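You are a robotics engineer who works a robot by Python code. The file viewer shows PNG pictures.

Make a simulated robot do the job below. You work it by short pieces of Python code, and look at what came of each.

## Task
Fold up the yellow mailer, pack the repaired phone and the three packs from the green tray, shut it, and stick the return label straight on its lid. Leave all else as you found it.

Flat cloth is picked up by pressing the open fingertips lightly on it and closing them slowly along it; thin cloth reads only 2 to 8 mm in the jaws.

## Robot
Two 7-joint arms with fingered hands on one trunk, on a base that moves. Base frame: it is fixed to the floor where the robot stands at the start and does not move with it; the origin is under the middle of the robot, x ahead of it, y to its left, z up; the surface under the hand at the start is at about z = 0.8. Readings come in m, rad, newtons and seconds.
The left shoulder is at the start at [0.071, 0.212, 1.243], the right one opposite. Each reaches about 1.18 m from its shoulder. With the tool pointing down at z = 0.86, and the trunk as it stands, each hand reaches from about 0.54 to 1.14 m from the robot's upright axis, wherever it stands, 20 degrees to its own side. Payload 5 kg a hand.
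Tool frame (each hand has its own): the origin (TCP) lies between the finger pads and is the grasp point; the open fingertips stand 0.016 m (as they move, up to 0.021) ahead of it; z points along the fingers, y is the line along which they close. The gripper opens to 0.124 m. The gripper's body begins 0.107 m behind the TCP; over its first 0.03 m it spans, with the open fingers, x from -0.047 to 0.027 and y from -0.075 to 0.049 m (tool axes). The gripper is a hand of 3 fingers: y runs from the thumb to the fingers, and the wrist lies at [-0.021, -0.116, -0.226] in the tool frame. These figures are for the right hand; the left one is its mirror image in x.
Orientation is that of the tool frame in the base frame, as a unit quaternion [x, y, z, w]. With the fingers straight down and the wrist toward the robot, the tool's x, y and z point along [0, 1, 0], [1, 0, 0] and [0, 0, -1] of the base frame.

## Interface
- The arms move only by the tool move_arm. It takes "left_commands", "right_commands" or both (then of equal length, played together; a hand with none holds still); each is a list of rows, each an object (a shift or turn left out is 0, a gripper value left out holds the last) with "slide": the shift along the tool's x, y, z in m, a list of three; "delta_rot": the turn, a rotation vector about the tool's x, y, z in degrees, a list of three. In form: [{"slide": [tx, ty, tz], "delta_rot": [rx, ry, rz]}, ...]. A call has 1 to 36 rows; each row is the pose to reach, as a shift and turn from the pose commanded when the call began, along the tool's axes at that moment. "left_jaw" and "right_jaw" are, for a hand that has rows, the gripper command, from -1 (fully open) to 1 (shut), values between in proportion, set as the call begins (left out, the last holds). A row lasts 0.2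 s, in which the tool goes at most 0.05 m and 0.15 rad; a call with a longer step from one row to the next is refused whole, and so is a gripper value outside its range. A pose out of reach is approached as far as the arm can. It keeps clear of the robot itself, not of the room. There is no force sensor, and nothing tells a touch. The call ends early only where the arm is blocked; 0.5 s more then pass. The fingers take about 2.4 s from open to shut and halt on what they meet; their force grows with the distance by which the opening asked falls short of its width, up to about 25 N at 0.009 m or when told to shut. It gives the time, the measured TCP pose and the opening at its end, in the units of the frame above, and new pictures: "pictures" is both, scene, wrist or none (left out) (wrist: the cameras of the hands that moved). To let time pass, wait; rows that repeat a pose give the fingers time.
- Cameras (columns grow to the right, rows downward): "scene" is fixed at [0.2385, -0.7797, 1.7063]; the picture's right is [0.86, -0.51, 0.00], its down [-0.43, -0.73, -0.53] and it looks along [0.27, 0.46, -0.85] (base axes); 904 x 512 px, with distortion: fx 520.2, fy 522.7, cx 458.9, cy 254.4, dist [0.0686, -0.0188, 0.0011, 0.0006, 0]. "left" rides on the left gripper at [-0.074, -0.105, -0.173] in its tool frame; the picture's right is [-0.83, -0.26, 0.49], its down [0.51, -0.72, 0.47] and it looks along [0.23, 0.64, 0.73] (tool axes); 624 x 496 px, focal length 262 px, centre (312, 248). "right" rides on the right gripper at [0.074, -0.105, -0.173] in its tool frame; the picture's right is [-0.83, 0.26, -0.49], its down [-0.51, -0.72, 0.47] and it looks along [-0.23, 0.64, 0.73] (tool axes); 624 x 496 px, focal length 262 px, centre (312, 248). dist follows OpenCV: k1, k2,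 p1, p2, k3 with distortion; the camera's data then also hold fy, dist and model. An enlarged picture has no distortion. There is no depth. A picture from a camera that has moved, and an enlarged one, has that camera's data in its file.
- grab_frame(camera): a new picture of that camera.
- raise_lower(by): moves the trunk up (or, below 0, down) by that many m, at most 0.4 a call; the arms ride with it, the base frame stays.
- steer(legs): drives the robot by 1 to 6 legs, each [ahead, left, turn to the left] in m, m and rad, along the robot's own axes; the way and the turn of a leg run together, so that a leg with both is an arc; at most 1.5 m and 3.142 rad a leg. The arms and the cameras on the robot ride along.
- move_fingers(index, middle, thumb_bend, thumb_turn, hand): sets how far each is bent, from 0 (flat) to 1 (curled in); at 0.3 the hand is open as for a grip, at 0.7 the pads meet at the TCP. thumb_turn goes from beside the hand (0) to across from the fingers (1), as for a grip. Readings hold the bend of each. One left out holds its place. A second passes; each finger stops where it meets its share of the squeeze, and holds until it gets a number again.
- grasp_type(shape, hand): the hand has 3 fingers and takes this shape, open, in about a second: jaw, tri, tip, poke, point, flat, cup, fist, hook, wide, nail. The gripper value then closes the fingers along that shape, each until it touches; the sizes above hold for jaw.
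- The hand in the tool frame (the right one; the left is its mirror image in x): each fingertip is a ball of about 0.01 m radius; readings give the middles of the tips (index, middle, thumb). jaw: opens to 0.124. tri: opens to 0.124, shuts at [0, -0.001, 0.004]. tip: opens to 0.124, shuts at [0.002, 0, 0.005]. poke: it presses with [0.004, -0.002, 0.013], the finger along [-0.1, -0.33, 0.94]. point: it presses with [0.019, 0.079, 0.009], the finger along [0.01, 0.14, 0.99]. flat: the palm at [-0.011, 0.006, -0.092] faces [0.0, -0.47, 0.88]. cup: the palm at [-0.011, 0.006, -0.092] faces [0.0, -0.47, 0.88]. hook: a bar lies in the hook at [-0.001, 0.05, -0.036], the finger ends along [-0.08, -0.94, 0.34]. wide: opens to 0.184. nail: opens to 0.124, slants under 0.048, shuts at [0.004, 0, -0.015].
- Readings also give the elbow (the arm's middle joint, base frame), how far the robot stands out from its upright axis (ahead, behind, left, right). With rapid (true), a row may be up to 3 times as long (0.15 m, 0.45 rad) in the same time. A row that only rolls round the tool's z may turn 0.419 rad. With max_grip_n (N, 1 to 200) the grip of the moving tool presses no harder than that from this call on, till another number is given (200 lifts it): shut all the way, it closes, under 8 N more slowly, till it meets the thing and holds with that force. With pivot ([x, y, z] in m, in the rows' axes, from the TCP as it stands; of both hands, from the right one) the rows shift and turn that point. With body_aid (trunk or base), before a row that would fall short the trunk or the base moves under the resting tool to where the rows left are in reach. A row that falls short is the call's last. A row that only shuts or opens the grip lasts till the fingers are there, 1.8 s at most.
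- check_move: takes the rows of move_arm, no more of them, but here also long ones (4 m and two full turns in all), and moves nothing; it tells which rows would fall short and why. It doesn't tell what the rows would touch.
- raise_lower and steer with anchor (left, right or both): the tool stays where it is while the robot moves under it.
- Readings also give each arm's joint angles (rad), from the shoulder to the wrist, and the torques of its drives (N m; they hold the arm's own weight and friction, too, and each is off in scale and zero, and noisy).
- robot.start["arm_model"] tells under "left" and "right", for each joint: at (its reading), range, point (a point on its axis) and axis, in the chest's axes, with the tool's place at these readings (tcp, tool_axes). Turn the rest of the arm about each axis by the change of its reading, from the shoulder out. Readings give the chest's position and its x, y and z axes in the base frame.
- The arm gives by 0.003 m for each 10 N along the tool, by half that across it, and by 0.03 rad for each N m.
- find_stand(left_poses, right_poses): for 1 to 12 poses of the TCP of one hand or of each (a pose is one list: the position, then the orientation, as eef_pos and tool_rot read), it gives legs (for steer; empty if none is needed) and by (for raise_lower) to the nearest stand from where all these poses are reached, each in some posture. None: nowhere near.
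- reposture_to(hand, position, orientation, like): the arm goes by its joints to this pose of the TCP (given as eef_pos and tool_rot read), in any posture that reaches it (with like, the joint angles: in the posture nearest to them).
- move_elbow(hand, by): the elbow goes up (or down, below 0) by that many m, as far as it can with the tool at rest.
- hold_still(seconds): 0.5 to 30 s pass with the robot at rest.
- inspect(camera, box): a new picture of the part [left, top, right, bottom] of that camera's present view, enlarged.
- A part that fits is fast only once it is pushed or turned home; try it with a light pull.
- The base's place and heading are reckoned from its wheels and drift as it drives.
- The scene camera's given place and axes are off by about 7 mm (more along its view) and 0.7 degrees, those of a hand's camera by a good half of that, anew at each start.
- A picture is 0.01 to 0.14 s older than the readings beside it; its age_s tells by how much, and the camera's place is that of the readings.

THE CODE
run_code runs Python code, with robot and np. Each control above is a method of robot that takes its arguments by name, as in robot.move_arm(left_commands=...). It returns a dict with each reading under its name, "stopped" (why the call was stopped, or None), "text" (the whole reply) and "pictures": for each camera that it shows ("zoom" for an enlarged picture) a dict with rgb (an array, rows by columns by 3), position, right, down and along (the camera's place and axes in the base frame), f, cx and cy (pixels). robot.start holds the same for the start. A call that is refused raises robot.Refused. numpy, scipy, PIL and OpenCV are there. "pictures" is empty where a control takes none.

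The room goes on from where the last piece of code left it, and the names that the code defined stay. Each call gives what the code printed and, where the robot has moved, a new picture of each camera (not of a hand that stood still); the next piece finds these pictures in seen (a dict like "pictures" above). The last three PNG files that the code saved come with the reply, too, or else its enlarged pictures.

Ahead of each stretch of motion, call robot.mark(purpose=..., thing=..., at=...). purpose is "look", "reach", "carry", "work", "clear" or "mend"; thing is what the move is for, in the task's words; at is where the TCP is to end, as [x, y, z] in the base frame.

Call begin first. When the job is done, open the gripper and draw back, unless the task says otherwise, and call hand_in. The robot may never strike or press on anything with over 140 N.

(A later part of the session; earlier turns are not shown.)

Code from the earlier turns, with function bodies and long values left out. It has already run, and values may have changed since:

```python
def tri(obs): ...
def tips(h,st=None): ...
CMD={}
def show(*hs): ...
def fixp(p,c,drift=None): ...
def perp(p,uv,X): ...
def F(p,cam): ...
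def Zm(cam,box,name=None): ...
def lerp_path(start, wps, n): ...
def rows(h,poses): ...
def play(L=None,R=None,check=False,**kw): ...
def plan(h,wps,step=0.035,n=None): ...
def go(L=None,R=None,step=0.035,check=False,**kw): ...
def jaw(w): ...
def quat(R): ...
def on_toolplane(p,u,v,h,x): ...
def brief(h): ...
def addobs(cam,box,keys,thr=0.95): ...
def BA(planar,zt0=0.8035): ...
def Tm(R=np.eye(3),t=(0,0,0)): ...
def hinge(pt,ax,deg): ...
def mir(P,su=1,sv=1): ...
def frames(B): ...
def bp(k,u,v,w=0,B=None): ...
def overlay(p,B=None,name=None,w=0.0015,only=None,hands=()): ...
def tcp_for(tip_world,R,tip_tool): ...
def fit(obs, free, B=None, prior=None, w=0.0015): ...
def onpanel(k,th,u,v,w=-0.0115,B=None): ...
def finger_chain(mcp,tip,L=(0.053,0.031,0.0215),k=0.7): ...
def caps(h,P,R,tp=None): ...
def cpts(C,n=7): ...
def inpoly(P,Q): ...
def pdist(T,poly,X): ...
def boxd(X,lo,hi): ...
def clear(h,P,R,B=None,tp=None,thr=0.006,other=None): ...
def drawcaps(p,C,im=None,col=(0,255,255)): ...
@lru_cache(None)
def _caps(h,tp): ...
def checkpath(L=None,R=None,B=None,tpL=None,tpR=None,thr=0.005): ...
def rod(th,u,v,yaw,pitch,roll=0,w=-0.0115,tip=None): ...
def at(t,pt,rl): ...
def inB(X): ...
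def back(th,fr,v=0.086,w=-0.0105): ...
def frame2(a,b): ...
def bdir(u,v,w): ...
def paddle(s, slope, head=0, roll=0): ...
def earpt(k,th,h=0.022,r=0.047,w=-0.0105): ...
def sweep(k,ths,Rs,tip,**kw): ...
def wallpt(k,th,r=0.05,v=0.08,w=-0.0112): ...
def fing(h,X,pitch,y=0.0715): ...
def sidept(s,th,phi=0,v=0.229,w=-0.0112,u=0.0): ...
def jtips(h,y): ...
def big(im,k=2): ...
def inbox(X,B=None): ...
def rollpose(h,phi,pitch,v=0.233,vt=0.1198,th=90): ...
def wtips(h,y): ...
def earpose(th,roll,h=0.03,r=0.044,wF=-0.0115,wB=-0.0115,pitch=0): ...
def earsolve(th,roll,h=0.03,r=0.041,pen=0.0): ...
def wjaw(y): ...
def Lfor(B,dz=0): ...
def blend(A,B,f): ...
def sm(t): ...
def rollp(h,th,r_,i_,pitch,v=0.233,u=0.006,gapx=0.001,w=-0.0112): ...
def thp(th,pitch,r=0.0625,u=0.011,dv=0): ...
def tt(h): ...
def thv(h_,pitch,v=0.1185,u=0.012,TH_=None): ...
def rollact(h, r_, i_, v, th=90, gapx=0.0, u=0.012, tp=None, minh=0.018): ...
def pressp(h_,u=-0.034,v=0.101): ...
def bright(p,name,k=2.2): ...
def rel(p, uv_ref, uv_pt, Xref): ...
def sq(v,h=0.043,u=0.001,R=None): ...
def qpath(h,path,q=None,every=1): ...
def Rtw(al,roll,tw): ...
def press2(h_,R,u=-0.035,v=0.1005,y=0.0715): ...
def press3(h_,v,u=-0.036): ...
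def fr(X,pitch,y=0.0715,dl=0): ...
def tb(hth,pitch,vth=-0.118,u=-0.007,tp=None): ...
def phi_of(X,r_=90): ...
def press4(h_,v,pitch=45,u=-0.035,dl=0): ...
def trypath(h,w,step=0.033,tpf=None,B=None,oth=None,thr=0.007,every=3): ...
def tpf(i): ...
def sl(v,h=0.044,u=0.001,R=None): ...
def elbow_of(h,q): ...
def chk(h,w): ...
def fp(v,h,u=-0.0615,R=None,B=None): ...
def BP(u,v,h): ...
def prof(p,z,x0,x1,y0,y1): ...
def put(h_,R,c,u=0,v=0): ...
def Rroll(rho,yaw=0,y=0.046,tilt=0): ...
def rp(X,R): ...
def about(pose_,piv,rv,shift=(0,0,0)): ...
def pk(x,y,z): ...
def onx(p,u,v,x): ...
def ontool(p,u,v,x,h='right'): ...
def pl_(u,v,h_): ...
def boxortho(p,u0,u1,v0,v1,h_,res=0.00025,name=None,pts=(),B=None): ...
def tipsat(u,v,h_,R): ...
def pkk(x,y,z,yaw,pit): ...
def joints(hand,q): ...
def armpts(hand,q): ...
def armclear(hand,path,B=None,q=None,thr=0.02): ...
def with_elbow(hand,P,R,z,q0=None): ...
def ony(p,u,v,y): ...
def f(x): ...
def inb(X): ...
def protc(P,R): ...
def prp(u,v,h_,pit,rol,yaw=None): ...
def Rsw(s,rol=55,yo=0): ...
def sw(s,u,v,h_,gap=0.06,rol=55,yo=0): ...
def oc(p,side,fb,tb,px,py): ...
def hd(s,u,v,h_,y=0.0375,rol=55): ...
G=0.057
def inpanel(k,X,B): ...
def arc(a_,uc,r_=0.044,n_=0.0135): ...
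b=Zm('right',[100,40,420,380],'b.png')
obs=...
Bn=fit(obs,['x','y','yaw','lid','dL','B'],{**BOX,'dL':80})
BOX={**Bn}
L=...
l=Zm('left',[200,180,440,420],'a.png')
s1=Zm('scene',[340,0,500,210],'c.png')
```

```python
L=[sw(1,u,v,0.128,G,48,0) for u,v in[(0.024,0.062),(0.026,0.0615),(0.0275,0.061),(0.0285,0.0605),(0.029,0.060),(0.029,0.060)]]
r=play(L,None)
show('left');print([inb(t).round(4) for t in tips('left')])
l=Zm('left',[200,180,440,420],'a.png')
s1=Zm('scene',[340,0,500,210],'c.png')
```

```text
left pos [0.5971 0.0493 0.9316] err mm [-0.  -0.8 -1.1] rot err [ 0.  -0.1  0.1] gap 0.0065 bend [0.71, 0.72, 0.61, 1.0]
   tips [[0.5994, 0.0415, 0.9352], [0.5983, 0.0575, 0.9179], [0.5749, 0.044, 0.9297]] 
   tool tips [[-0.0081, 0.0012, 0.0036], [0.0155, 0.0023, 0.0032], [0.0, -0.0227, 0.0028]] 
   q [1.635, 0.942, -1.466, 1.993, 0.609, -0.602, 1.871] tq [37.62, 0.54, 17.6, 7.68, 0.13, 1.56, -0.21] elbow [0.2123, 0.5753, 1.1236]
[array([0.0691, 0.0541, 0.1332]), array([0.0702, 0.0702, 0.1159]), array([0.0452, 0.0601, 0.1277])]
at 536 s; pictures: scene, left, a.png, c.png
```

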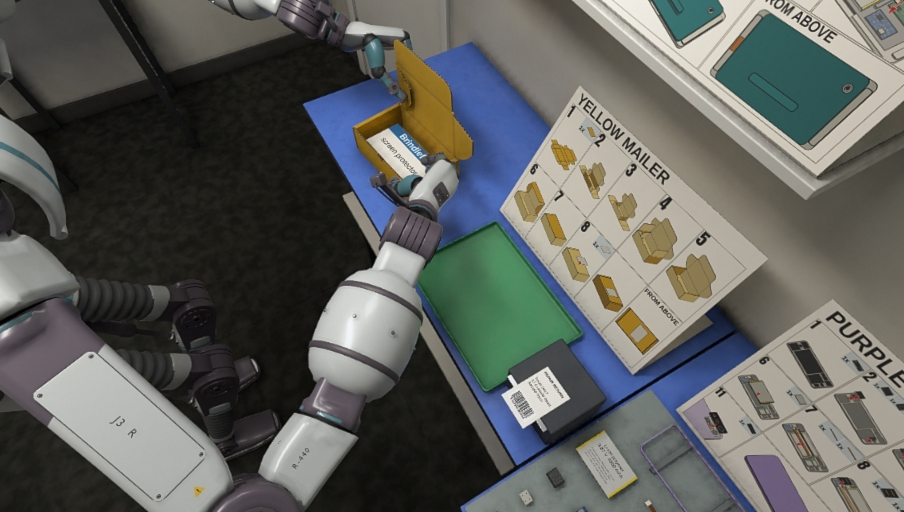

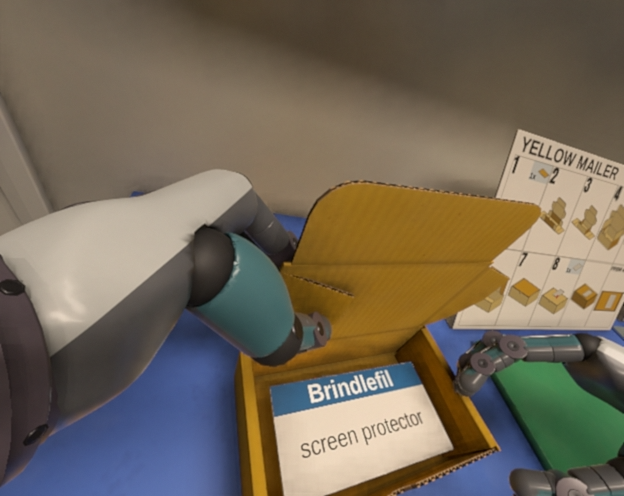

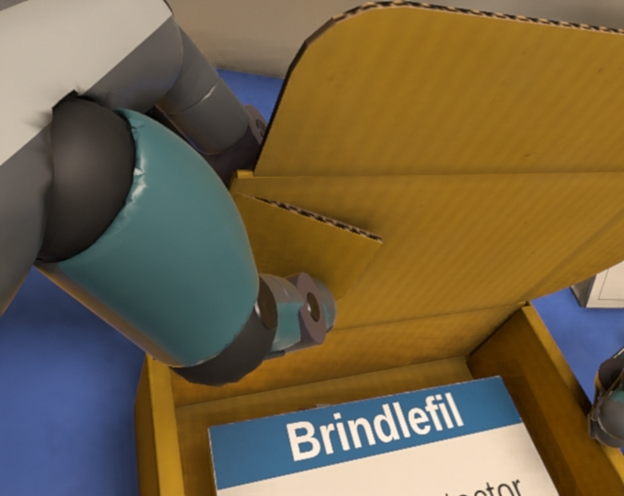

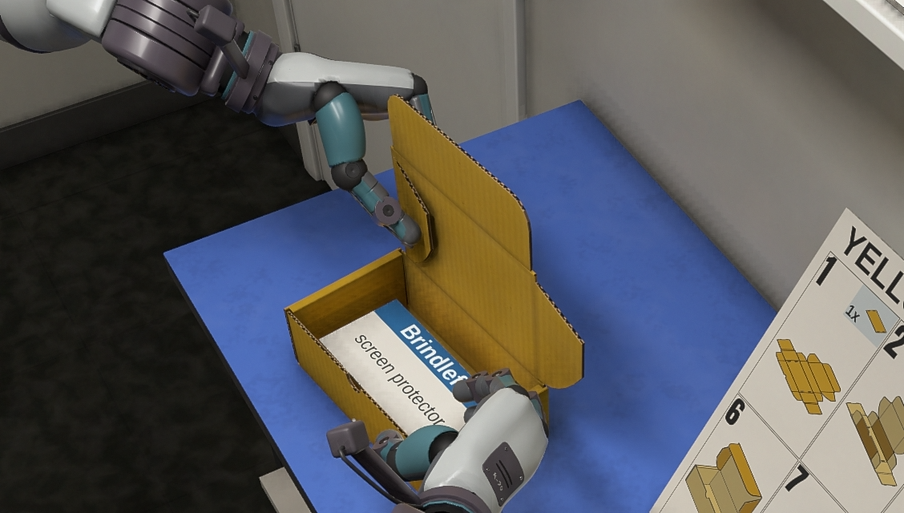

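```python
L=[sw(1,u,v,0.128,G,48,0) for u,v in[(0.028,0.061),(0.027,0.063),(0.025,0.068),(0.021,0.079),(0.017,0.095),(0.016,0.113),(0.012,0.13),(-0.005,0.142),(-0.035,0.142)]]
robot.mark(purpose='clear',thing='yellow mailer, left lid flap',at=[float(x) for x in L[-1][0]])
r=play(L,None,left_jaw=wjaw(0.0385),max_grip_n=25)
show('left');print([inb(t).round(4) for t in tips('left')])
b=Zm('right',[100,40,420,380],'b.png')
l=Zm('left',[260,200,560,460],'a.png')
s1=Zm('scene',[340,0,500,210],'c.png')
```

```text
left pos [0.5219 0.1226 0.9314] err mm [-0.4  0.3 -1.3] rot err [ 0.  -0.1  0.1] gap 0.0574 bend [0.52, 0.52, 0.51, 1.0]
   tips [[0.5615, 0.1192, 0.9339], [0.5578, 0.1341, 0.9168], [0.4827, 0.115, 0.929]] 
   tool tips [[-0.0078, 0.0387, 0.0051], [0.0151, 0.0371, 0.0051], [0.0004, -0.0399, 0.003]] 
   q [1.592, 1.166, -1.478, 2.166, 0.567, -0.534, 1.888] tq [30.31, 3.42, 17.9, 5.44, -0.02, 1.7, -0.32] elbow [0.1278, 0.6365, 1.1491]
[array([0.0424, 0.1364, 0.1319]), array([0.0408, 0.1517, 0.1148]), array([-0.0362,  0.1433,  0.127 ])]
at 538 s; pictures: scene, left, b.png, a.png, c.png
```

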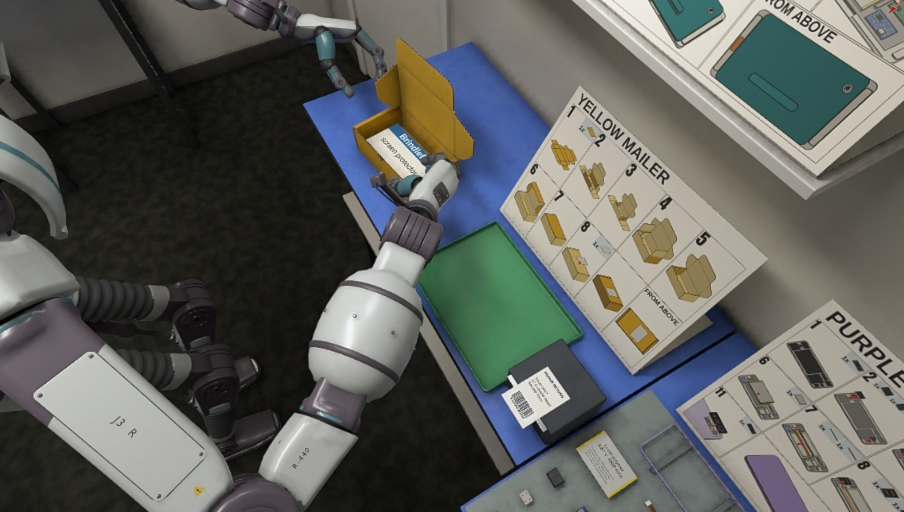

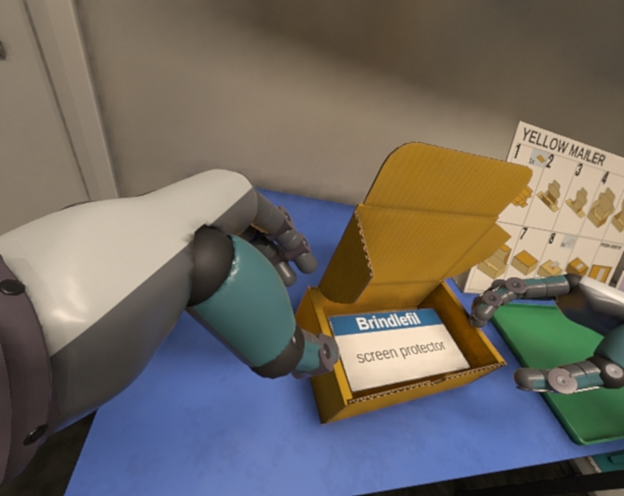

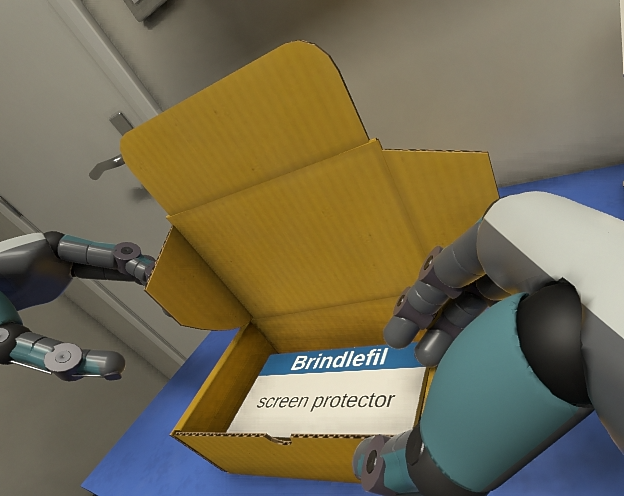

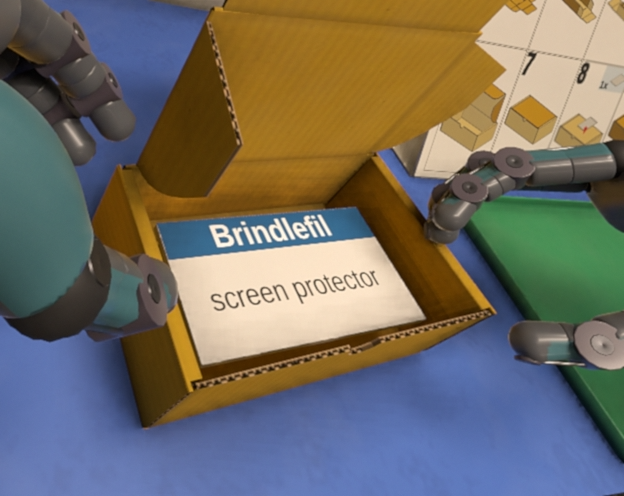

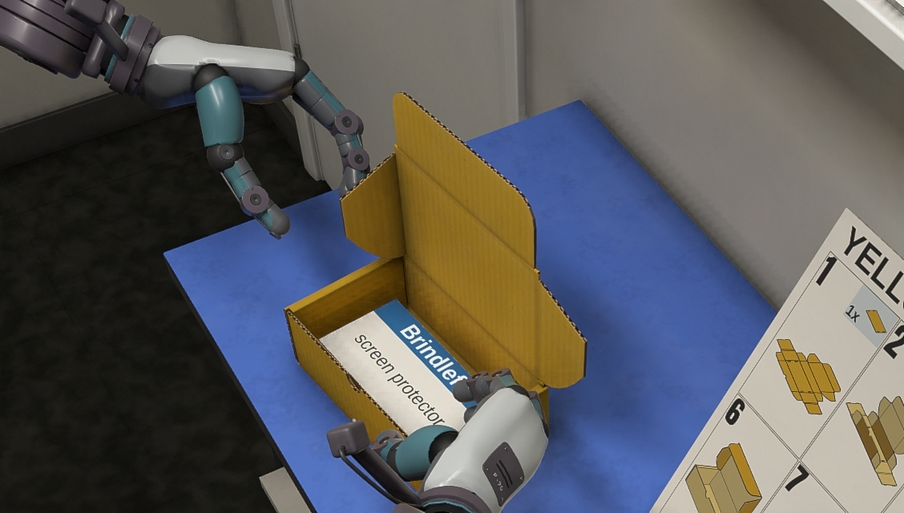

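```python
obs=[oc(s1,'L','f','t',285,309),oc(s1,'L','f','b',298,362),(s1,'lid',0.2485,0.0975,395,146,0),(s1,'lid',0.2485,-0.0975,538,270,0),(s1,'dR',0.2215,-0.156,584,340,0),(s1,'dL',0.2215,0.156,341,200,0),(s1,'dL',0.181,0.156,346,237,0),
(b,'lid',0.2485,0.0975,166,217,0),(b,'lid',0.2485,-0.0975,378,140,0),(b,'dR',0.2215,-0.156,487,153,0),oc(b,'L','f','t',170,433),(b,'dL',0.2215,0.156,146,290,0),(b,'dL',0.181,0.156,181,325,0),
(l,'dL',0.2215,0.156,240,146,0),(l,'dL',0.181,0.156,207,197,0),(l,'lid',0.2485,0.0975,214,8,0),oc(l,'L','f','b',142,428),oc(l,'L','f','t',187,393),oc(l,'R','f','t',496,313),oc(l,'L','b','t',119,165)]
BOX=fit(obs,['x','y','yaw','lid','dL','B']);Y=BOX['yaw']
wl=[hd(1,0.0,0.135,0.10,0.0385,48),hd(1,-0.02,0.115,0.092,0.0385,48),hd(1,-0.022,0.106,0.084,0.0385,48)]
L=plan('left',wl,n=6)+[hd(1,-0.022,0.106,h_,0.0385,48) for h_ in(0.077,0.071,0.067)]
wr=[hd(-1,-0.008,0.125,0.098),hd(-1,0.02,0.20,0.112,rol=52),sw(-1,0.075,0.19,0.127,G,50),sw(-1,0.088,0.17,0.127,G,50),sw(-1,0.088,0.143,0.127,G,50)]
R=plan('right',wr,n=13)
checkpath(L[:6],R,tpL=wtips('left',0.0385),tpR=wtips('right',0.039),thr=0.012);print(armclear('left',L),armclear('right',R))
play(L,R,check=True);q=qpath('left',L,every=5);q=qpath('right',R,every=4)
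qpath('right',[sw(-1,u,v,0.127,G,50) for u,v in[(0.06,0.142),(0.036,0.137),(0.021,0.108),(0.028,0.068)]],q)
```

```text
{'x': 0.5392, 'y': -0.0212, 'yaw': 8.005, 'lid': 0.0591, 'dL': 90.4999, 'B': 89.9014} res mm [3.1 0.9 2.  2.6 1.4 1.  0.4 0.9 2.4 2.6 2.5 1.9 1.5 1.3 1.2 0.5 1.5 3.  2.  2.1]
0 {'R': {'mid3~oR': 1.9, 'mid3~rR': 1.9, 'mid3~iR': 5.1}}
2 {'L': {'idx3~dL': 11.2}}
3 {'L': {'idx3~dL': 6.9}}
4 {'L': {'mid3~oL': 11.7, 'mid3~rL': 11.7, 'idx2~dL': 7.9, 'idx3~dL': 8.5}}
5 {'L': {'mid3~eFL': 9.4, 'mid3~oL': 3.0, 'mid3~rL': 3.0, 'mid3~iL': 3.9, 'idx2~dL': 5.0, 'idx3~dL': 6.2}}
6 {'L': {'mid3~eFL': 9.4, 'mid3~oL': 3.0, 'mid3~rL': 3.0, 'mid3~iL': 3.9, 'idx2~dL': 5.0, 'idx3~dL': 6.2}}
7 {'L': {'mid3~eFL': 9.4, 'mid3~oL': 3.0, 'mid3~rL': 3.0, 'mid3~iL': 3.9, 'idx2~dL': 5.0, 'idx3~dL': 6.2}}
8 {'L': {'mid3~eFL': 9.4, 'mid3~oL': 3.0, 'mid3~rL': 3.0, 'mid3~iL': 3.9, 'idx2~dL': 5.0, 'idx3~dL': 6.2}, 'R': {'mid2~card3': 7.2, 'mid3~card3': 11.1, 'mid1~card4': 0.3, 'mid2~card4': 0.8}}
9 {'L': {'mid3~eFL': 9.4, 'mid3~oL': 3.0, 'mid3~rL': 3.0, 'mid3~iL': 3.9, 'idx2~dL': 5.0, 'idx3~dL': 6.2}, 'R': {'mid2~card3': 10.2, 'idx1~card4': 11.5, 'idx2~card4': 12.0, 'mid1~card4': -11.4, 'mid2~card4': -10.9, 'idx1~card5': -2.0, 'idx2~card5': 6.1, 'mid1~card5': -7.0, 'mid2~card5': -6.5, 'palm~card5': 2.5}}
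10 {'L': {'mid3~eFL': 9.4, 'mid3~oL': 3.0, 'mid3~rL': 3.0, 'mid3~iL': 3.9, 'idx2~dL': 5.0, 'idx3~dL': 6.2}, 'R': {'mid1~card4': -2.6, 'mid2~card4': 4.2, 'idx1~card5': -1.9, 'mid1~card5': -12.0, 'mid2~card5': 4.3, 'palm~card5': -10.1, 'idx1~card6': 4.3, 'mid1~card6': 3.5, 'palm~card6': 5.2}}
11 {'L': {'mid3~eFL': 9.4, 'mid3~oL': 3.0, 'mid3~rL': 3.0, 'mid3~iL': 3.9, 'idx2~dL': 5.0, 'idx3~dL': 6.2}, 'R': {'th3~dR': 10.8, 'mid1~card4': 8.2, 'idx1~card5': 9.9, 'mid1~card5': -11.7, 'palm~card5': -11.8, 'idx1~card6': 7.0, 'mid1~card6': 1.6, 'palm~card6': 3.2}}
12 {'L': {'mid3~eFL': 9.4, 'mid3~oL': 3.0, 'mid3~rL': 3.0, 'mid3~iL': 3.9, 'idx2~dL': 5.0, 'idx3~dL': 6.2}, 'R': {'th2~dR': 2.4, 'th3~dR': 4.1, 'mid1~card5': -2.7, 'palm~card5': -9.8, 'mid1~card6': 6.9, 'palm~card6': 5.4}}
{} {}
every row is in reach
left fingertips at the last pose, as now bent (base frame): [[0.505, 0.064, 0.886], [0.502, 0.079, 0.869], [0.427, 0.06, 0.882]]
right fingertips at the last pose, as now bent (base frame): [[0.72, -0.135, 0.934], [0.723, -0.149, 0.917], [0.647, -0.151, 0.929]]
0 [ 1.57  1.17 -1.47  2.19  0.54 -0.55  1.91] 0.0
5 [ 1.45  1.11 -1.44  2.28  0.32 -0.67  2.06] 0.0
8 [ 1.41  1.1  -1.44  2.26  0.28 -0.65  2.07] 0.0
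0 [ 0.82  0.96 -0.57  2.    1.39 -0.64  0.73] 0.0
4 [ 0.88  1.01 -0.5   1.88  1.63 -0.76  0.5 ] 0.0
8 [ 1.11  0.84 -0.58  1.61  1.59 -0.88  0.43] 0.0
12 [ 1.2   0.73 -0.65  1.54  1.49 -0.89  0.48] 0.0
0 [ 1.15  0.77 -0.64  1.63  1.48 -0.87  0.52] 0.0
1 [ 1.11  0.81 -0.63  1.7   1.47 -0.85  0.57] 0.0
2 [ 1.1   0.81 -0.65  1.77  1.4  -0.83  0.65] 0.0
3 [ 1.12  0.75 -0.68  1.78  1.3  -0.84  0.74] 0.0
at 538 s; pictures: scene
```

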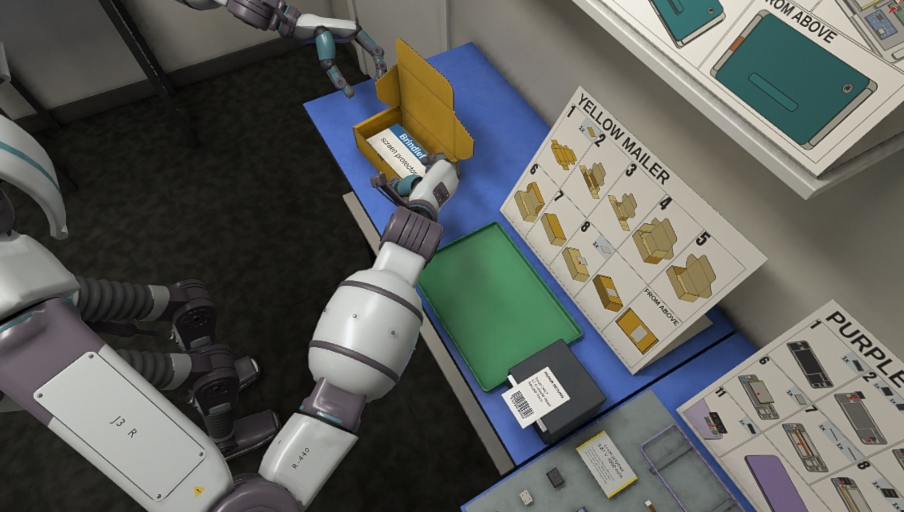

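```python
for rol,yo,g in[(35,0,0.057),(35,-8,0.057),(30,-8,0.057),(35,-8,0.04),(40,-8,0.04)]:
    tp=wtips('right',g/2+0.0105)
    print(rol,yo,g,[clear('right',*sw(-1,u,v,0.127,g,rol,yo),None,tp,0.03) for u,v in[(0.085,0.176),(0.09,0.143)]])
```

```text
35 0 0.057 [{'th2~dR': 22.6, 'th3~dR': 16.9, 'mid1~card4': 12.9, 'mid2~card4': 14.0, 'mid3~card4': 30.0, 'idx1~card5': 19.8, 'mid1~card5': -4.0, 'mid2~card5': 12.0, 'palm~card5': 8.7, 'idx1~card6': 12.4, 'mid1~card6': 2.1, 'mid2~card6': 20.3, 'palm~card6': 6.2, 'idx1~card7': 26.8, 'mid1~card7': 22.8, 'palm~card7': 23.0}, {'th1b~dR': 20.5, 'th2~dR': 3.1, 'th3~dR': 4.8, 'mid1~card5': 21.7, 'palm~card5': 14.1, 'mid1~card6': 18.8, 'palm~card6': 11.9, 'palm~card7': 26.5}]
35 -8 0.057 [{'th2~dR': 20.5, 'th3~dR': 16.8, 'mid1~card3': 29.2, 'mid2~card3': 19.9, 'mid3~card3': 21.3, 'idx1~card4': 26.8, 'idx2~card4': 27.3, 'mid1~card4': 2.3, 'mid2~card4': 2.8, 'mid3~card4': 17.6, 'idx1~card5': 10.1, 'idx2~card5': 19.0, 'mid1~card5': -11.5, 'mid2~card5': -1.2, 'mid3~card5': 21.5, 'palm~card5': 13.5, 'idx1~card6': 12.2, 'idx2~card6': 21.9, 'mid1~card6': 5.9, 'mid2~card6': 14.1, 'palm~card6': 16.2, 'idx1~card7': 28.5}, {'th1~dR': 29.5, 'th1b~dR': 17.1, 'th2~dR': 1.1, 'th3~dR': 2.8, 'mid1~card4': 29.4, 'mid1~card5': 13.1, 'palm~card5': 14.4, 'mid1~card6': 17.5, 'palm~card6': 16.8}]
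30 -8 0.057 [{'th2~dR': 18.8, 'th3~dR': 16.8, 'mid2~card3': 21.6, 'mid3~card3': 22.8, 'mid1~card4': 6.7, 'mid2~card4': 6.6, 'mid3~card4': 18.2, 'idx1~card5': 16.1, 'idx2~card5': 23.0, 'mid1~card5': -7.4, 'mid2~card5': 1.6, 'mid3~card5': 21.1, 'palm~card5': 18.7, 'idx1~card6': 15.4, 'idx2~card6': 25.3, 'mid1~card6': 5.6, 'mid2~card6': 12.9, 'palm~card6': 16.4, 'mid1~card7': 29.7}, {'th1~dR': 29.0, 'th1b~dR': 16.5, 'th2~dR': 1.1, 'th3~dR': 3.1, 'mid1~card5': 20.4, 'palm~card5': 21.6, 'mid1~card6': 21.2, 'palm~card6': 19.3}]
35 -8 0.04 [{'th2~dR': 20.0, 'th3~dR': 16.8, 'mid1~card3': 28.5, 'mid2~card3': 19.9, 'mid3~card3': 21.4, 'idx1~card4': 26.8, 'idx2~card4': 27.3, 'mid1~card4': 2.2, 'mid2~card4': 2.7, 'mid3~card4': 18.0, 'idx1~card5': 13.4, 'idx2~card5': 20.9, 'mid1~card5': -0.0, 'mid2~card5': 2.6, 'mid3~card5': 25.8, 'palm~card5': 19.1, 'idx1~card6': 21.6, 'idx2~card6': 29.4, 'mid1~card6': 17.4, 'mid2~card6': 23.4, 'palm~card6': 24.7}, {'th1~dR': 27.7, 'th1b~dR': 15.2, 'th2~dR': -0.2, 'th3~dR': 1.9, 'mid1~card4': 29.4, 'mid1~card5': 17.0, 'palm~card5': 19.8, 'mid1~card6': 25.1, 'palm~card6': 25.2}]
40 -8 0.04 [{'th2~dR': 21.6, 'th3~dR': 16.8, 'mid1~card3': 24.4, 'mid2~card3': 17.8, 'mid3~card3': 20.2, 'idx1~card4': 22.6, 'idx2~card4': 23.1, 'mid1~card4': -2.0, 'mid2~card4': -1.5, 'mid3~card4': 17.6, 'idx1~card5': 8.5, 'idx2~card5': 17.2, 'mid1~card5': -1.2, 'mid2~card5': 0.8, 'mid3~card5': 26.4, 'palm~card5': 14.7, 'idx1~card6': 20.0, 'idx2~card6': 27.0, 'mid1~card6': 18.5, 'mid2~card6': 25.0, 'palm~card6': 24.7}, {'th1~dR': 28.7, 'th1b~dR': 16.4, 'th2~dR': 0.0, 'th3~dR': 1.7, 'mid1~card4': 23.6, 'mid1~card5': 10.9, 'palm~card5': 14.5, 'mid1~card6': 23.3, 'palm~card6': 24.4}]
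at 538 s; pictures: none, as the robot has not moved
```

```python
g2=0.045;y2=g2/2+0.0105
wr=[hd(-1,-0.008,0.118,0.10),hd(-1,0.015,0.145,0.16,rol=46),hd(-1,0.06,0.156,0.19,y2,rol=39),sw(-1,0.055,0.146,0.198,g2,35,0),sw(-1,0.088,0.145,0.185,g2,33,0),sw(-1,0.094,0.144,0.155,g2,33,0),sw(-1,0.093,0.1435,0.128,g2,33,0)]
R=plan('right',wr,n=16)
checkpath(None,R,tpR=wtips('right',y2),thr=0.016);print(armclear('right',R))
q=qpath('right',R,every=4)
```

```text
0 {'R': {'mid3~eFR': 11.3, 'mid2~oR': 15.4, 'mid3~oR': 0.7, 'mid2~rR': 15.4, 'mid3~rR': 0.7, 'mid3~iR': 2.5}}
1 {'R': {'mid3~oR': 15.3, 'mid3~rR': 15.3}}
7 {'R': {'mid3~dR': 15.1}}
11 {'R': {'th3~dR': 15.7}}
13 {'R': {'th2~dR': 12.5, 'th3~dR': 12.8}}
14 {'R': {'th2~dR': 5.9, 'th3~dR': 7.6}}
15 {'R': {'th2~dR': 5.2, 'th3~dR': 6.9, 'palm~card6': 15.7}}
{}
0 [ 0.82  0.96 -0.58  2.01  1.38 -0.64  0.74] 0.0
4 [ 0.98  1.   -0.57  2.01  1.39 -0.82  0.76] 0.0
8 [ 1.24  0.89 -0.65  1.87  1.29 -1.04  0.75] 0.0
12 [ 1.35  0.75 -0.73  1.66  1.22 -1.07  0.66] 0.0
15 [ 1.3   0.74 -0.74  1.63  1.2  -1.01  0.62] 0.0
at 538 s; pictures: none, as the robot has not moved
```

```python
wl=[hd(1,0.0,0.138,0.10,0.0385,48),hd(1,-0.026,0.116,0.092,0.0385,48),hd(1,-0.028,0.106,0.084,0.0385,48)]
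L=plan('left',wl,n=6)+[hd(1,-0.028,0.106,h_,0.0385,48) for h_ in(0.078,0.073,0.0695)]
R=[CMD['right']]*2+R
robot.mark(purpose='reach',thing='yellow mailer, right lid flap',at=[float(x) for x in R[-1][0]])
r=play(L,R,right_jaw=wjaw(y2))
show('left','right');print([inb(t).round(4) for t in tips('right')],[inb(t).round(4) for t in tips('left')])
b=Zm('right',[120,200,420,450],'b.png')
s1=Zm('scene',[340,0,500,210],'c.png')
```

```text
left pos [0.4596 0.0659 0.8942] err mm [ 0.  -2.   7.8] rot err [ 0.  -1.9 -0.4] gap 0.0573 bend [0.52, 0.52, 0.51, 1.0]
   tips [[0.4991, 0.0621, 0.8979], [0.4971, 0.0784, 0.8797], [0.4204, 0.0587, 0.8906]] 
   tool tips [[-0.0078, 0.0387, 0.0051], [0.0167, 0.0383, 0.0049], [0.0004, -0.0399, 0.003]] 
   q [1.403, 1.105, -1.428, 2.279, 0.243, -0.654, 2.082] tq [18.81, 10.57, 4.75, 1.14, 1.72, -2.55, -0.66] elbow [0.1269, 0.6252, 1.1005]
right pos [ 0.6847 -0.1489  0.9325] err mm [ 0.4 -1.  -0.9] rot err [ 0.1 -0.1 -0.1] gap 0.0439 bend [0.55, 0.55, 0.56, 1.0]
   tips [[0.7155, -0.1355, 0.9328], [0.7183, -0.1552, 0.9198], [0.652, -0.1517, 0.9297]] 
   tool tips [[0.0077, 0.0324, 0.0048], [-0.0161, 0.0324, 0.0048], [0.0, -0.0328, 0.0032]] 
   q [1.297, 0.738, -0.747, 1.621, 1.199, -1.007, 0.62] tq [40.96, 11.13, 16.78, 9.69, 0.13, 1.5, 0.18] elbow [0.2132, -0.5165, 1.0153]
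[array([ 0.1587, -0.1377,  0.1308]), array([ 0.1587, -0.1576,  0.1178]), array([ 0.0935, -0.1449,  0.1277])] [array([-0.0282,  0.0881,  0.0959]), array([-0.0279,  0.1045,  0.0777]), array([-0.1066,  0.0957,  0.0886])]
at 543 s; pictures: scene, right, left, b.png, c.png
```

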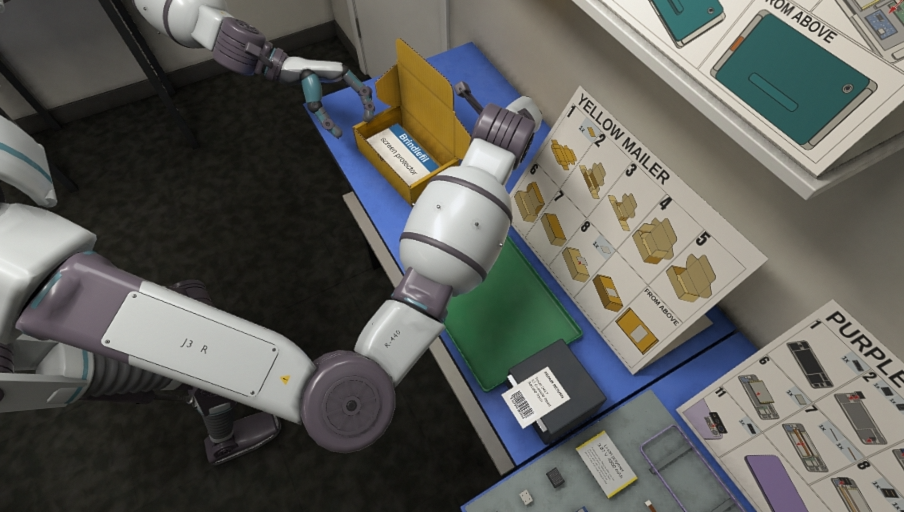

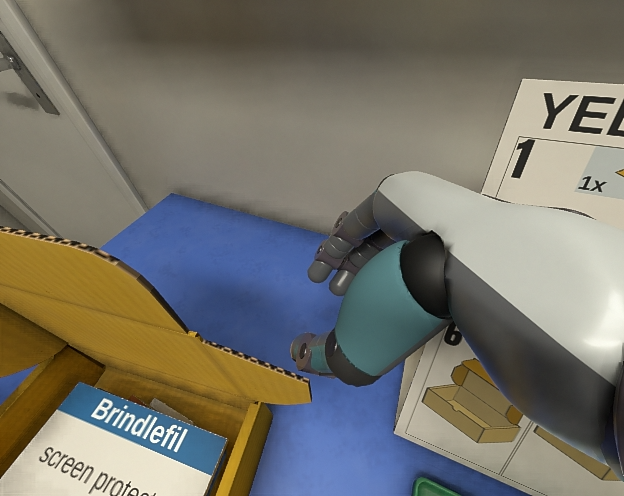

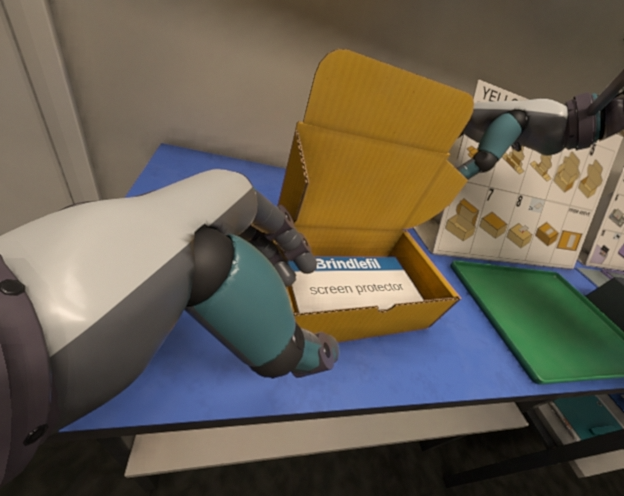

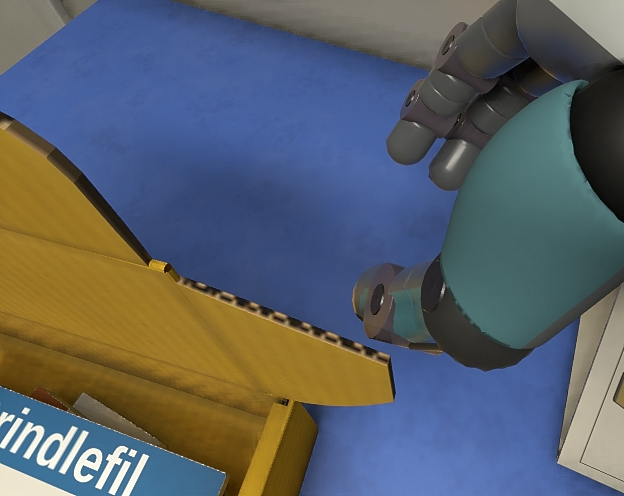

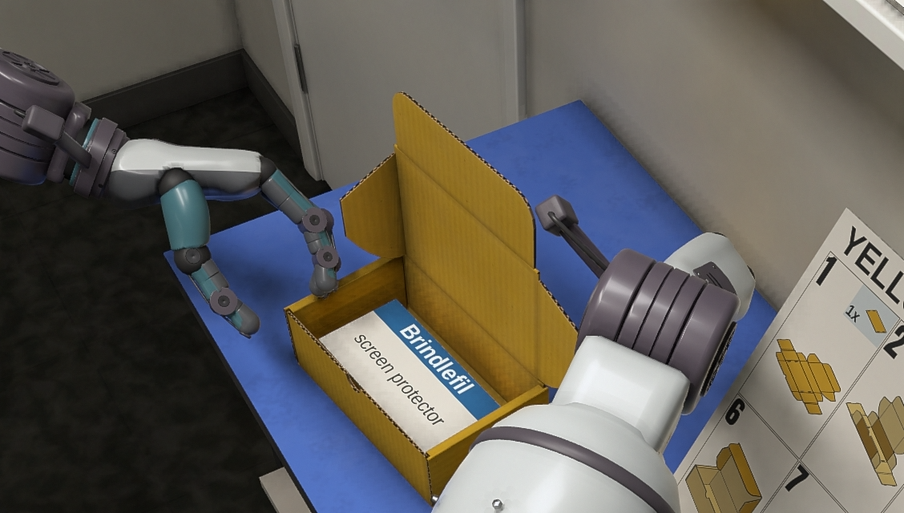

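```python
pts=[(0.082,0.1435,34),(0.069,0.144,36),(0.056,0.1435,38),(0.045,0.141,40),(0.035,0.137,42),(0.026,0.131,44),(0.019,0.1225,45.5),(0.0155,0.112,47),(0.015,0.101,48),(0.016,0.090,48),(0.019,0.080,48),(0.021,0.073,48)]
R=[sw(-1,u,v,0.128,G,rol) for u,v,rol in pts]
Bs=[{**BOX,'dR':a_,'lid':3} for a_ in(0,5,18,32,45,58,72,86,100,115,128,138)]
checkpath(None,R,Bs,tpR=wtips('right',0.039),thr=0.012)
robot.mark(purpose='work',thing='yellow mailer, right lid flap',at=[float(x) for x in R[-1][0]])
r=play(None,R,right_jaw=wjaw(0.039))
show('left','right');print([inb(t).round(4) for t in tips('right')])
b=Zm('right',[140,200,440,450],'b.png')
l=Zm('left',[270,40,530,350],'a.png')
```

```text
0 {'L': {'mid3~eFL': -6.6, 'mid2~oL': 5.6, 'mid3~oL': -11.2, 'idx3~rL': 8.9, 'mid2~rL': 5.6, 'mid3~rL': -11.5, 'idx3~iL': 8.9, 'mid2~iL': 10.7, 'mid3~iL': -5.9}, 'R': {'th2~dR': 0.4, 'th3~dR': 2.1}}
1 {'L': {'mid3~eFL': -6.6, 'mid2~oL': 5.6, 'mid3~oL': -11.2, 'idx3~rL': 8.9, 'mid2~rL': 5.6, 'mid3~rL': -11.5, 'idx3~iL': 8.9, 'mid2~iL': 10.7, 'mid3~iL': -5.9}, 'R': {'th2~dR': -6.9, 'th3~dR': -5.2}}
2 {'L': {'mid3~eFL': -6.6, 'mid2~oL': 5.6, 'mid3~oL': -11.2, 'idx3~rL': 8.9, 'mid2~rL': 5.6, 'mid3~rL': -11.5, 'idx3~iL': 8.9, 'mid2~iL': 10.7, 'mid3~iL': -5.9}, 'R': {'th2~dR': -5.3, 'th3~dR': -3.9}}
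3 {'L': {'mid3~eFL': -6.6, 'mid2~oL': 5.6, 'mid3~oL': -11.2, 'idx3~rL': 8.9, 'mid2~rL': 5.6, 'mid3~rL': -11.5, 'idx3~iL': 8.9, 'mid2~iL': 10.7, 'mid3~iL': -5.9}, 'R': {'th2~dR': -0.9, 'th3~dR': -1.6}}
4 {'L': {'mid3~eFL': -6.6, 'mid2~oL': 5.6, 'mid3~oL': -11.2, 'idx3~rL': 8.9, 'mid2~rL': 5.6, 'mid3~rL': -11.5, 'idx3~iL': 8.9, 'mid2~iL': 10.7, 'mid3~iL': -5.9}, 'R': {'th2~dR': 3.4, 'th3~dR': -1.7}}
5 {'L': {'mid3~eFL': -6.6, 'mid2~oL': 5.6, 'mid3~oL': -11.2, 'idx3~rL': 8.9, 'mid2~rL': 5.6, 'mid3~rL': -11.5, 'idx3~iL': 8.9, 'mid2~iL': 10.7, 'mid3~iL': -5.9}, 'R': {'th2~dR': 7.6, 'th3~dR': -1.7}}
6 {'L': {'mid3~eFL': -6.6, 'mid2~oL': 5.6, 'mid3~oL': -11.2, 'idx3~rL': 8.9, 'mid2~rL': 5.6, 'mid3~rL': -11.5, 'idx3~iL': 8.9, 'mid2~iL': 10.7, 'mid3~iL': -5.9}, 'R': {'th2~dR': 11.9, 'th3~dR': -1.0}}
7 {'L': {'mid3~eFL': -6.6, 'mid2~oL': 5.6, 'mid3~oL': -11.2, 'idx3~rL': 8.9, 'mid2~rL': 5.6, 'mid3~rL': -11.5, 'idx3~iL': 8.9, 'mid2~iL': 10.7, 'mid3~iL': -5.9}, 'R': {'th3~dR': -0.9}}
8 {'L': {'mid3~eFL': -6.6, 'mid2~oL': 5.6, 'mid3~oL': -11.2, 'idx3~rL': 8.9, 'mid2~rL': 5.6, 'mid3~rL': -11.5, 'idx3~iL': 8.9, 'mid2~iL': 10.7, 'mid3~iL': -5.9}, 'R': {'th3~dR': -1.1}}
9 {'L': {'mid3~eFL': -6.6, 'mid2~oL': 5.6, 'mid3~oL': -11.2, 'idx3~rL': 8.9, 'mid2~rL': 5.6, 'mid3~rL': -11.5, 'idx3~iL': 8.9, 'mid2~iL': 10.7, 'mid3~iL': -5.9}, 'R': {'th3~dR': -0.7}}
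10 {'L': {'mid3~eFL': -6.6, 'mid2~oL': 5.6, 'mid3~oL': -11.2, 'idx3~rL': 8.9, 'mid2~rL': 5.6, 'mid3~rL': -11.5, 'idx3~iL': 8.9, 'mid2~iL': 10.7, 'mid3~iL': -5.9}, 'R': {'th3~dR': -1.1}}
11 {'L': {'mid3~eFL': -6.6, 'mid2~oL': 5.6, 'mid3~oL': -11.2, 'idx3~rL': 8.9, 'mid2~rL': 5.6, 'mid3~rL': -11.5, 'idx3~iL': 8.9, 'mid2~iL': 10.7, 'mid3~iL': -5.9}, 'R': {'th3~dR': -0.1}}
left pos [0.4597 0.0659 0.8934] err mm [ 0.1 -2.   7. ] rot err [ 0.2 -1.8 -0.2] gap 0.0567 bend [0.52, 0.52, 0.51, 1.0]
   tips [[0.4992, 0.0622, 0.897], [0.4967, 0.0779, 0.881], [0.4205, 0.0586, 0.8899]] 
   tool tips [[-0.0078, 0.0387, 0.0051], [0.0147, 0.0379, 0.004], [0.0004, -0.0399, 0.003]] 
   q [1.405, 1.107, -1.428, 2.281, 0.244, -0.66, 2.082] tq [18.38, 10.58, 6.42, 1.73, 1.66, -1.85, -0.69] elbow [0.1269, 0.6252, 1.1005]
right pos [ 0.6085 -0.0892  0.9313] err mm [-0.7 -1.1 -1.4] rot err [ 0.1 -0.1  0.3] gap 0.0578 bend [0.52, 0.52, 0.52, 1.0]
   tips [[0.6448, -0.0751, 0.9338], [0.6468, -0.0901, 0.9163], [0.5677, -0.0911, 0.9296]] 
   tool tips [[0.0076, 0.038, 0.0048], [-0.0155, 0.0378, 0.0053], [0.0015, -0.0406, 0.0041]] 
   q [1.117, 0.768, -0.679, 1.803, 1.283, -0.853, 0.74] tq [35.33, 13.29, 17.36, 11.28, 0.42, 1.97, 0.28] elbow [0.1658, -0.5277, 0.9707]
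[array([ 0.0971, -0.0681,  0.1318]), array([ 0.097 , -0.0832,  0.1143]), array([ 0.0185, -0.0731,  0.1276])]
at 546 s; pictures: scene, right, b.png, a.png
```

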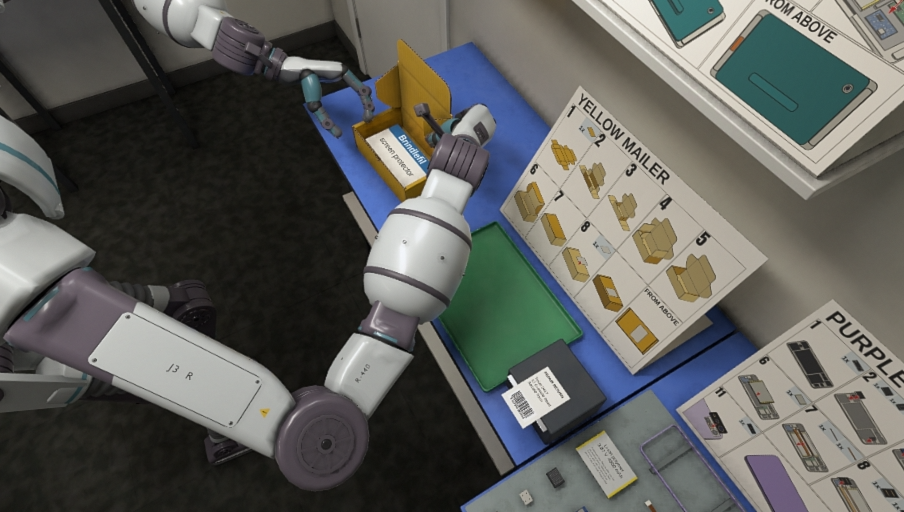

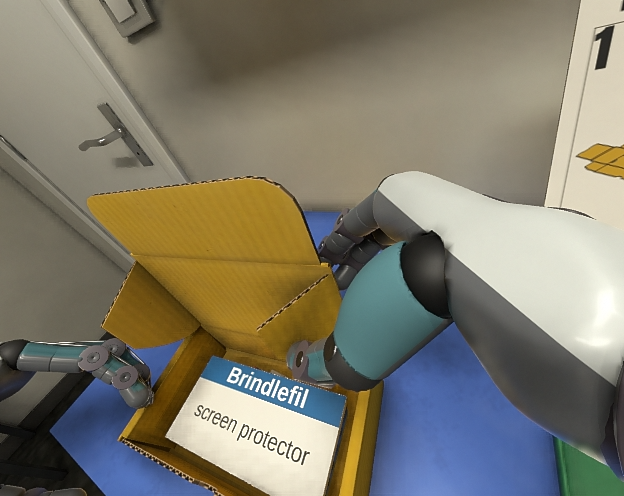

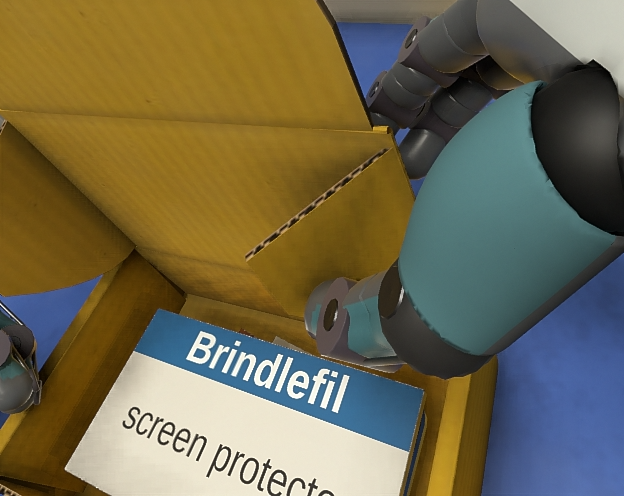

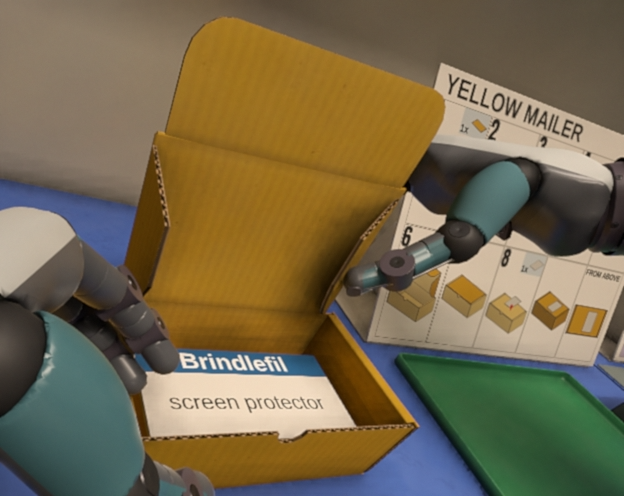

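```python
s1=Zm('scene',[340,0,500,210],'c.png')
obs=[(b,'lid',0.2485,-0.0975,388,128,0),(b,'dR',0.2215,-0.156,247,259,0),oc(b,'R','b','t',497,357),
(l,'lid',0.2485,0.0975,157,133,0),(l,'lid',0.2485,-0.0975,406,188,0),(l,'dL',0.2215,0.156,168,224,0),(l,'dL',0.181,0.156,153,283,0),oc(l,'R','f','t',419,426),oc(l,'R','f','b',366,474),oc(l,'R','b','t',335,312),(l,'dR',0.2215,-0.156,357,241,0)]
Bn=fit(obs,['x','y','yaw','lid','dL','dR'],{**BOX,'dR':135})
print(inpanel('dR',tips('right')[2],Bn).round(4),[inpanel('lid',t,Bn).round(4) for t in tips('right')])
overlay(l,Bn,'a.png',only=['lid','tuck','dL','dR','B','F','oR']);overlay(b,Bn,'b.png',only=['lid','tuck','dL','dR','B','F','oR']);overlay(s1,Bn,'c.png',only=['lid','tuck','dL','dR','B','F','oL'])
```

```text
{'x': 0.5339, 'y': -0.0237, 'yaw': 4.1034, 'lid': -1.2338, 'dL': 91.8476, 'dR': 143.9665} res mm [ 3.2  2.4 20.3  0.6  3.3  1.1  2.2  1.   3.5  0.6  2.9]
[ 0.1884 -0.1401 -0.0111] [array([ 0.1943, -0.0593, -0.0439]), array([ 0.1768, -0.0743, -0.0452]), array([ 0.1884, -0.0696,  0.034 ])]
at 546 s; pictures: a.png, b.png, c.png
```

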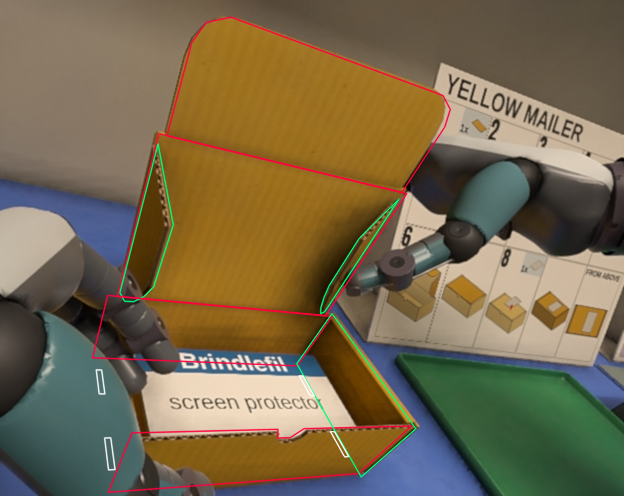

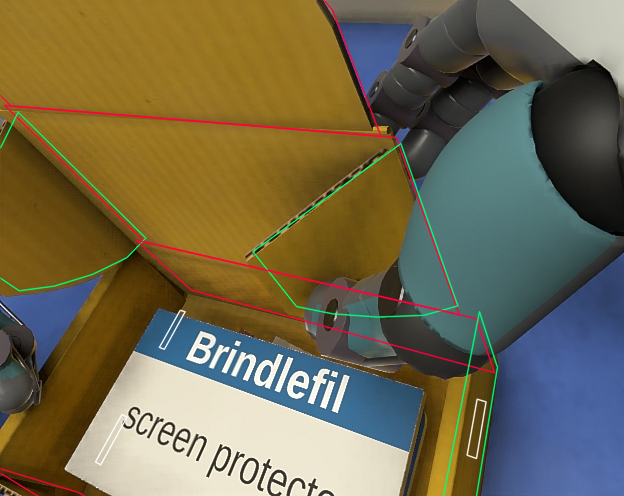

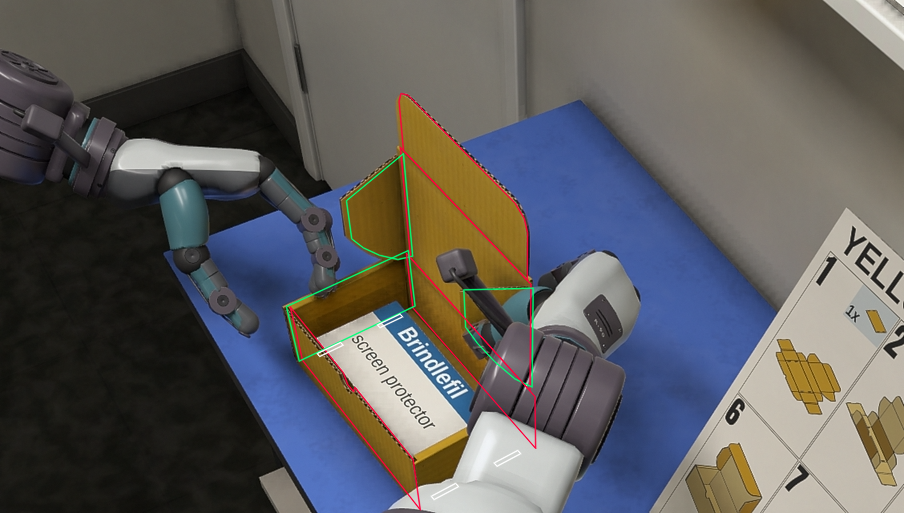

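```python
BOX={**Bn,'dL':90.5};Y=BOX['yaw']
P0,R0_=CMD['right'];eu=bdir(1,0,0) if False else frames(BOX)['base'][:3,0];ev=frames(BOX)['base'][:3,1]
R=[(P0+eu*du+ev*dv,R0_) for du,dv in[(0,0.001),(-0.001,0.002),(-0.003,0.003),(-0.005,0.004),(-0.0065,0.005),(-0.0075,0.006),(-0.008,0.007),(-0.008,0.007),(-0.008,0.007)]]
robot.mark(purpose='work',thing='yellow mailer, right lid flap',at=[float(x) for x in R[-1][0]])
r=play(None,R,right_jaw=wjaw(0.016))
show('right');print([inpanel('lid',t,BOX).round(4) for t in tips('right')])
b=Zm('right',[140,200,440,450],'b.png')
l=Zm('left',[270,40,530,350],'a.png')
```

```text
right pos [ 0.6013 -0.0836  0.9329] err mm [ 0.5 -1.9  0.2] rot err [ 0.1 -0.1  0.1] gap 0.0075 bend [0.7, 0.7, 0.62, 1.0]
   tips [[0.6084, -0.0735, 0.9361], [0.6109, -0.0895, 0.9175], [0.5781, -0.0844, 0.9309]] 
   tool tips [[0.0084, 0.0085, 0.0046], [-0.0163, 0.0086, 0.005], [0.0002, -0.0231, 0.0032]] 
   q [1.108, 0.771, -0.679, 1.829, 1.26, -0.853, 0.77] tq [34.31, 11.96, 15.29, 11.24, 0.75, 1.35, 0.28] elbow [0.1626, -0.5296, 0.9732]
[array([ 0.1958, -0.055 , -0.0076]), array([ 0.1772, -0.0711, -0.0094]), array([ 0.1898, -0.0637,  0.0233])]
at 550 s; pictures: scene, right, b.png, a.png
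```

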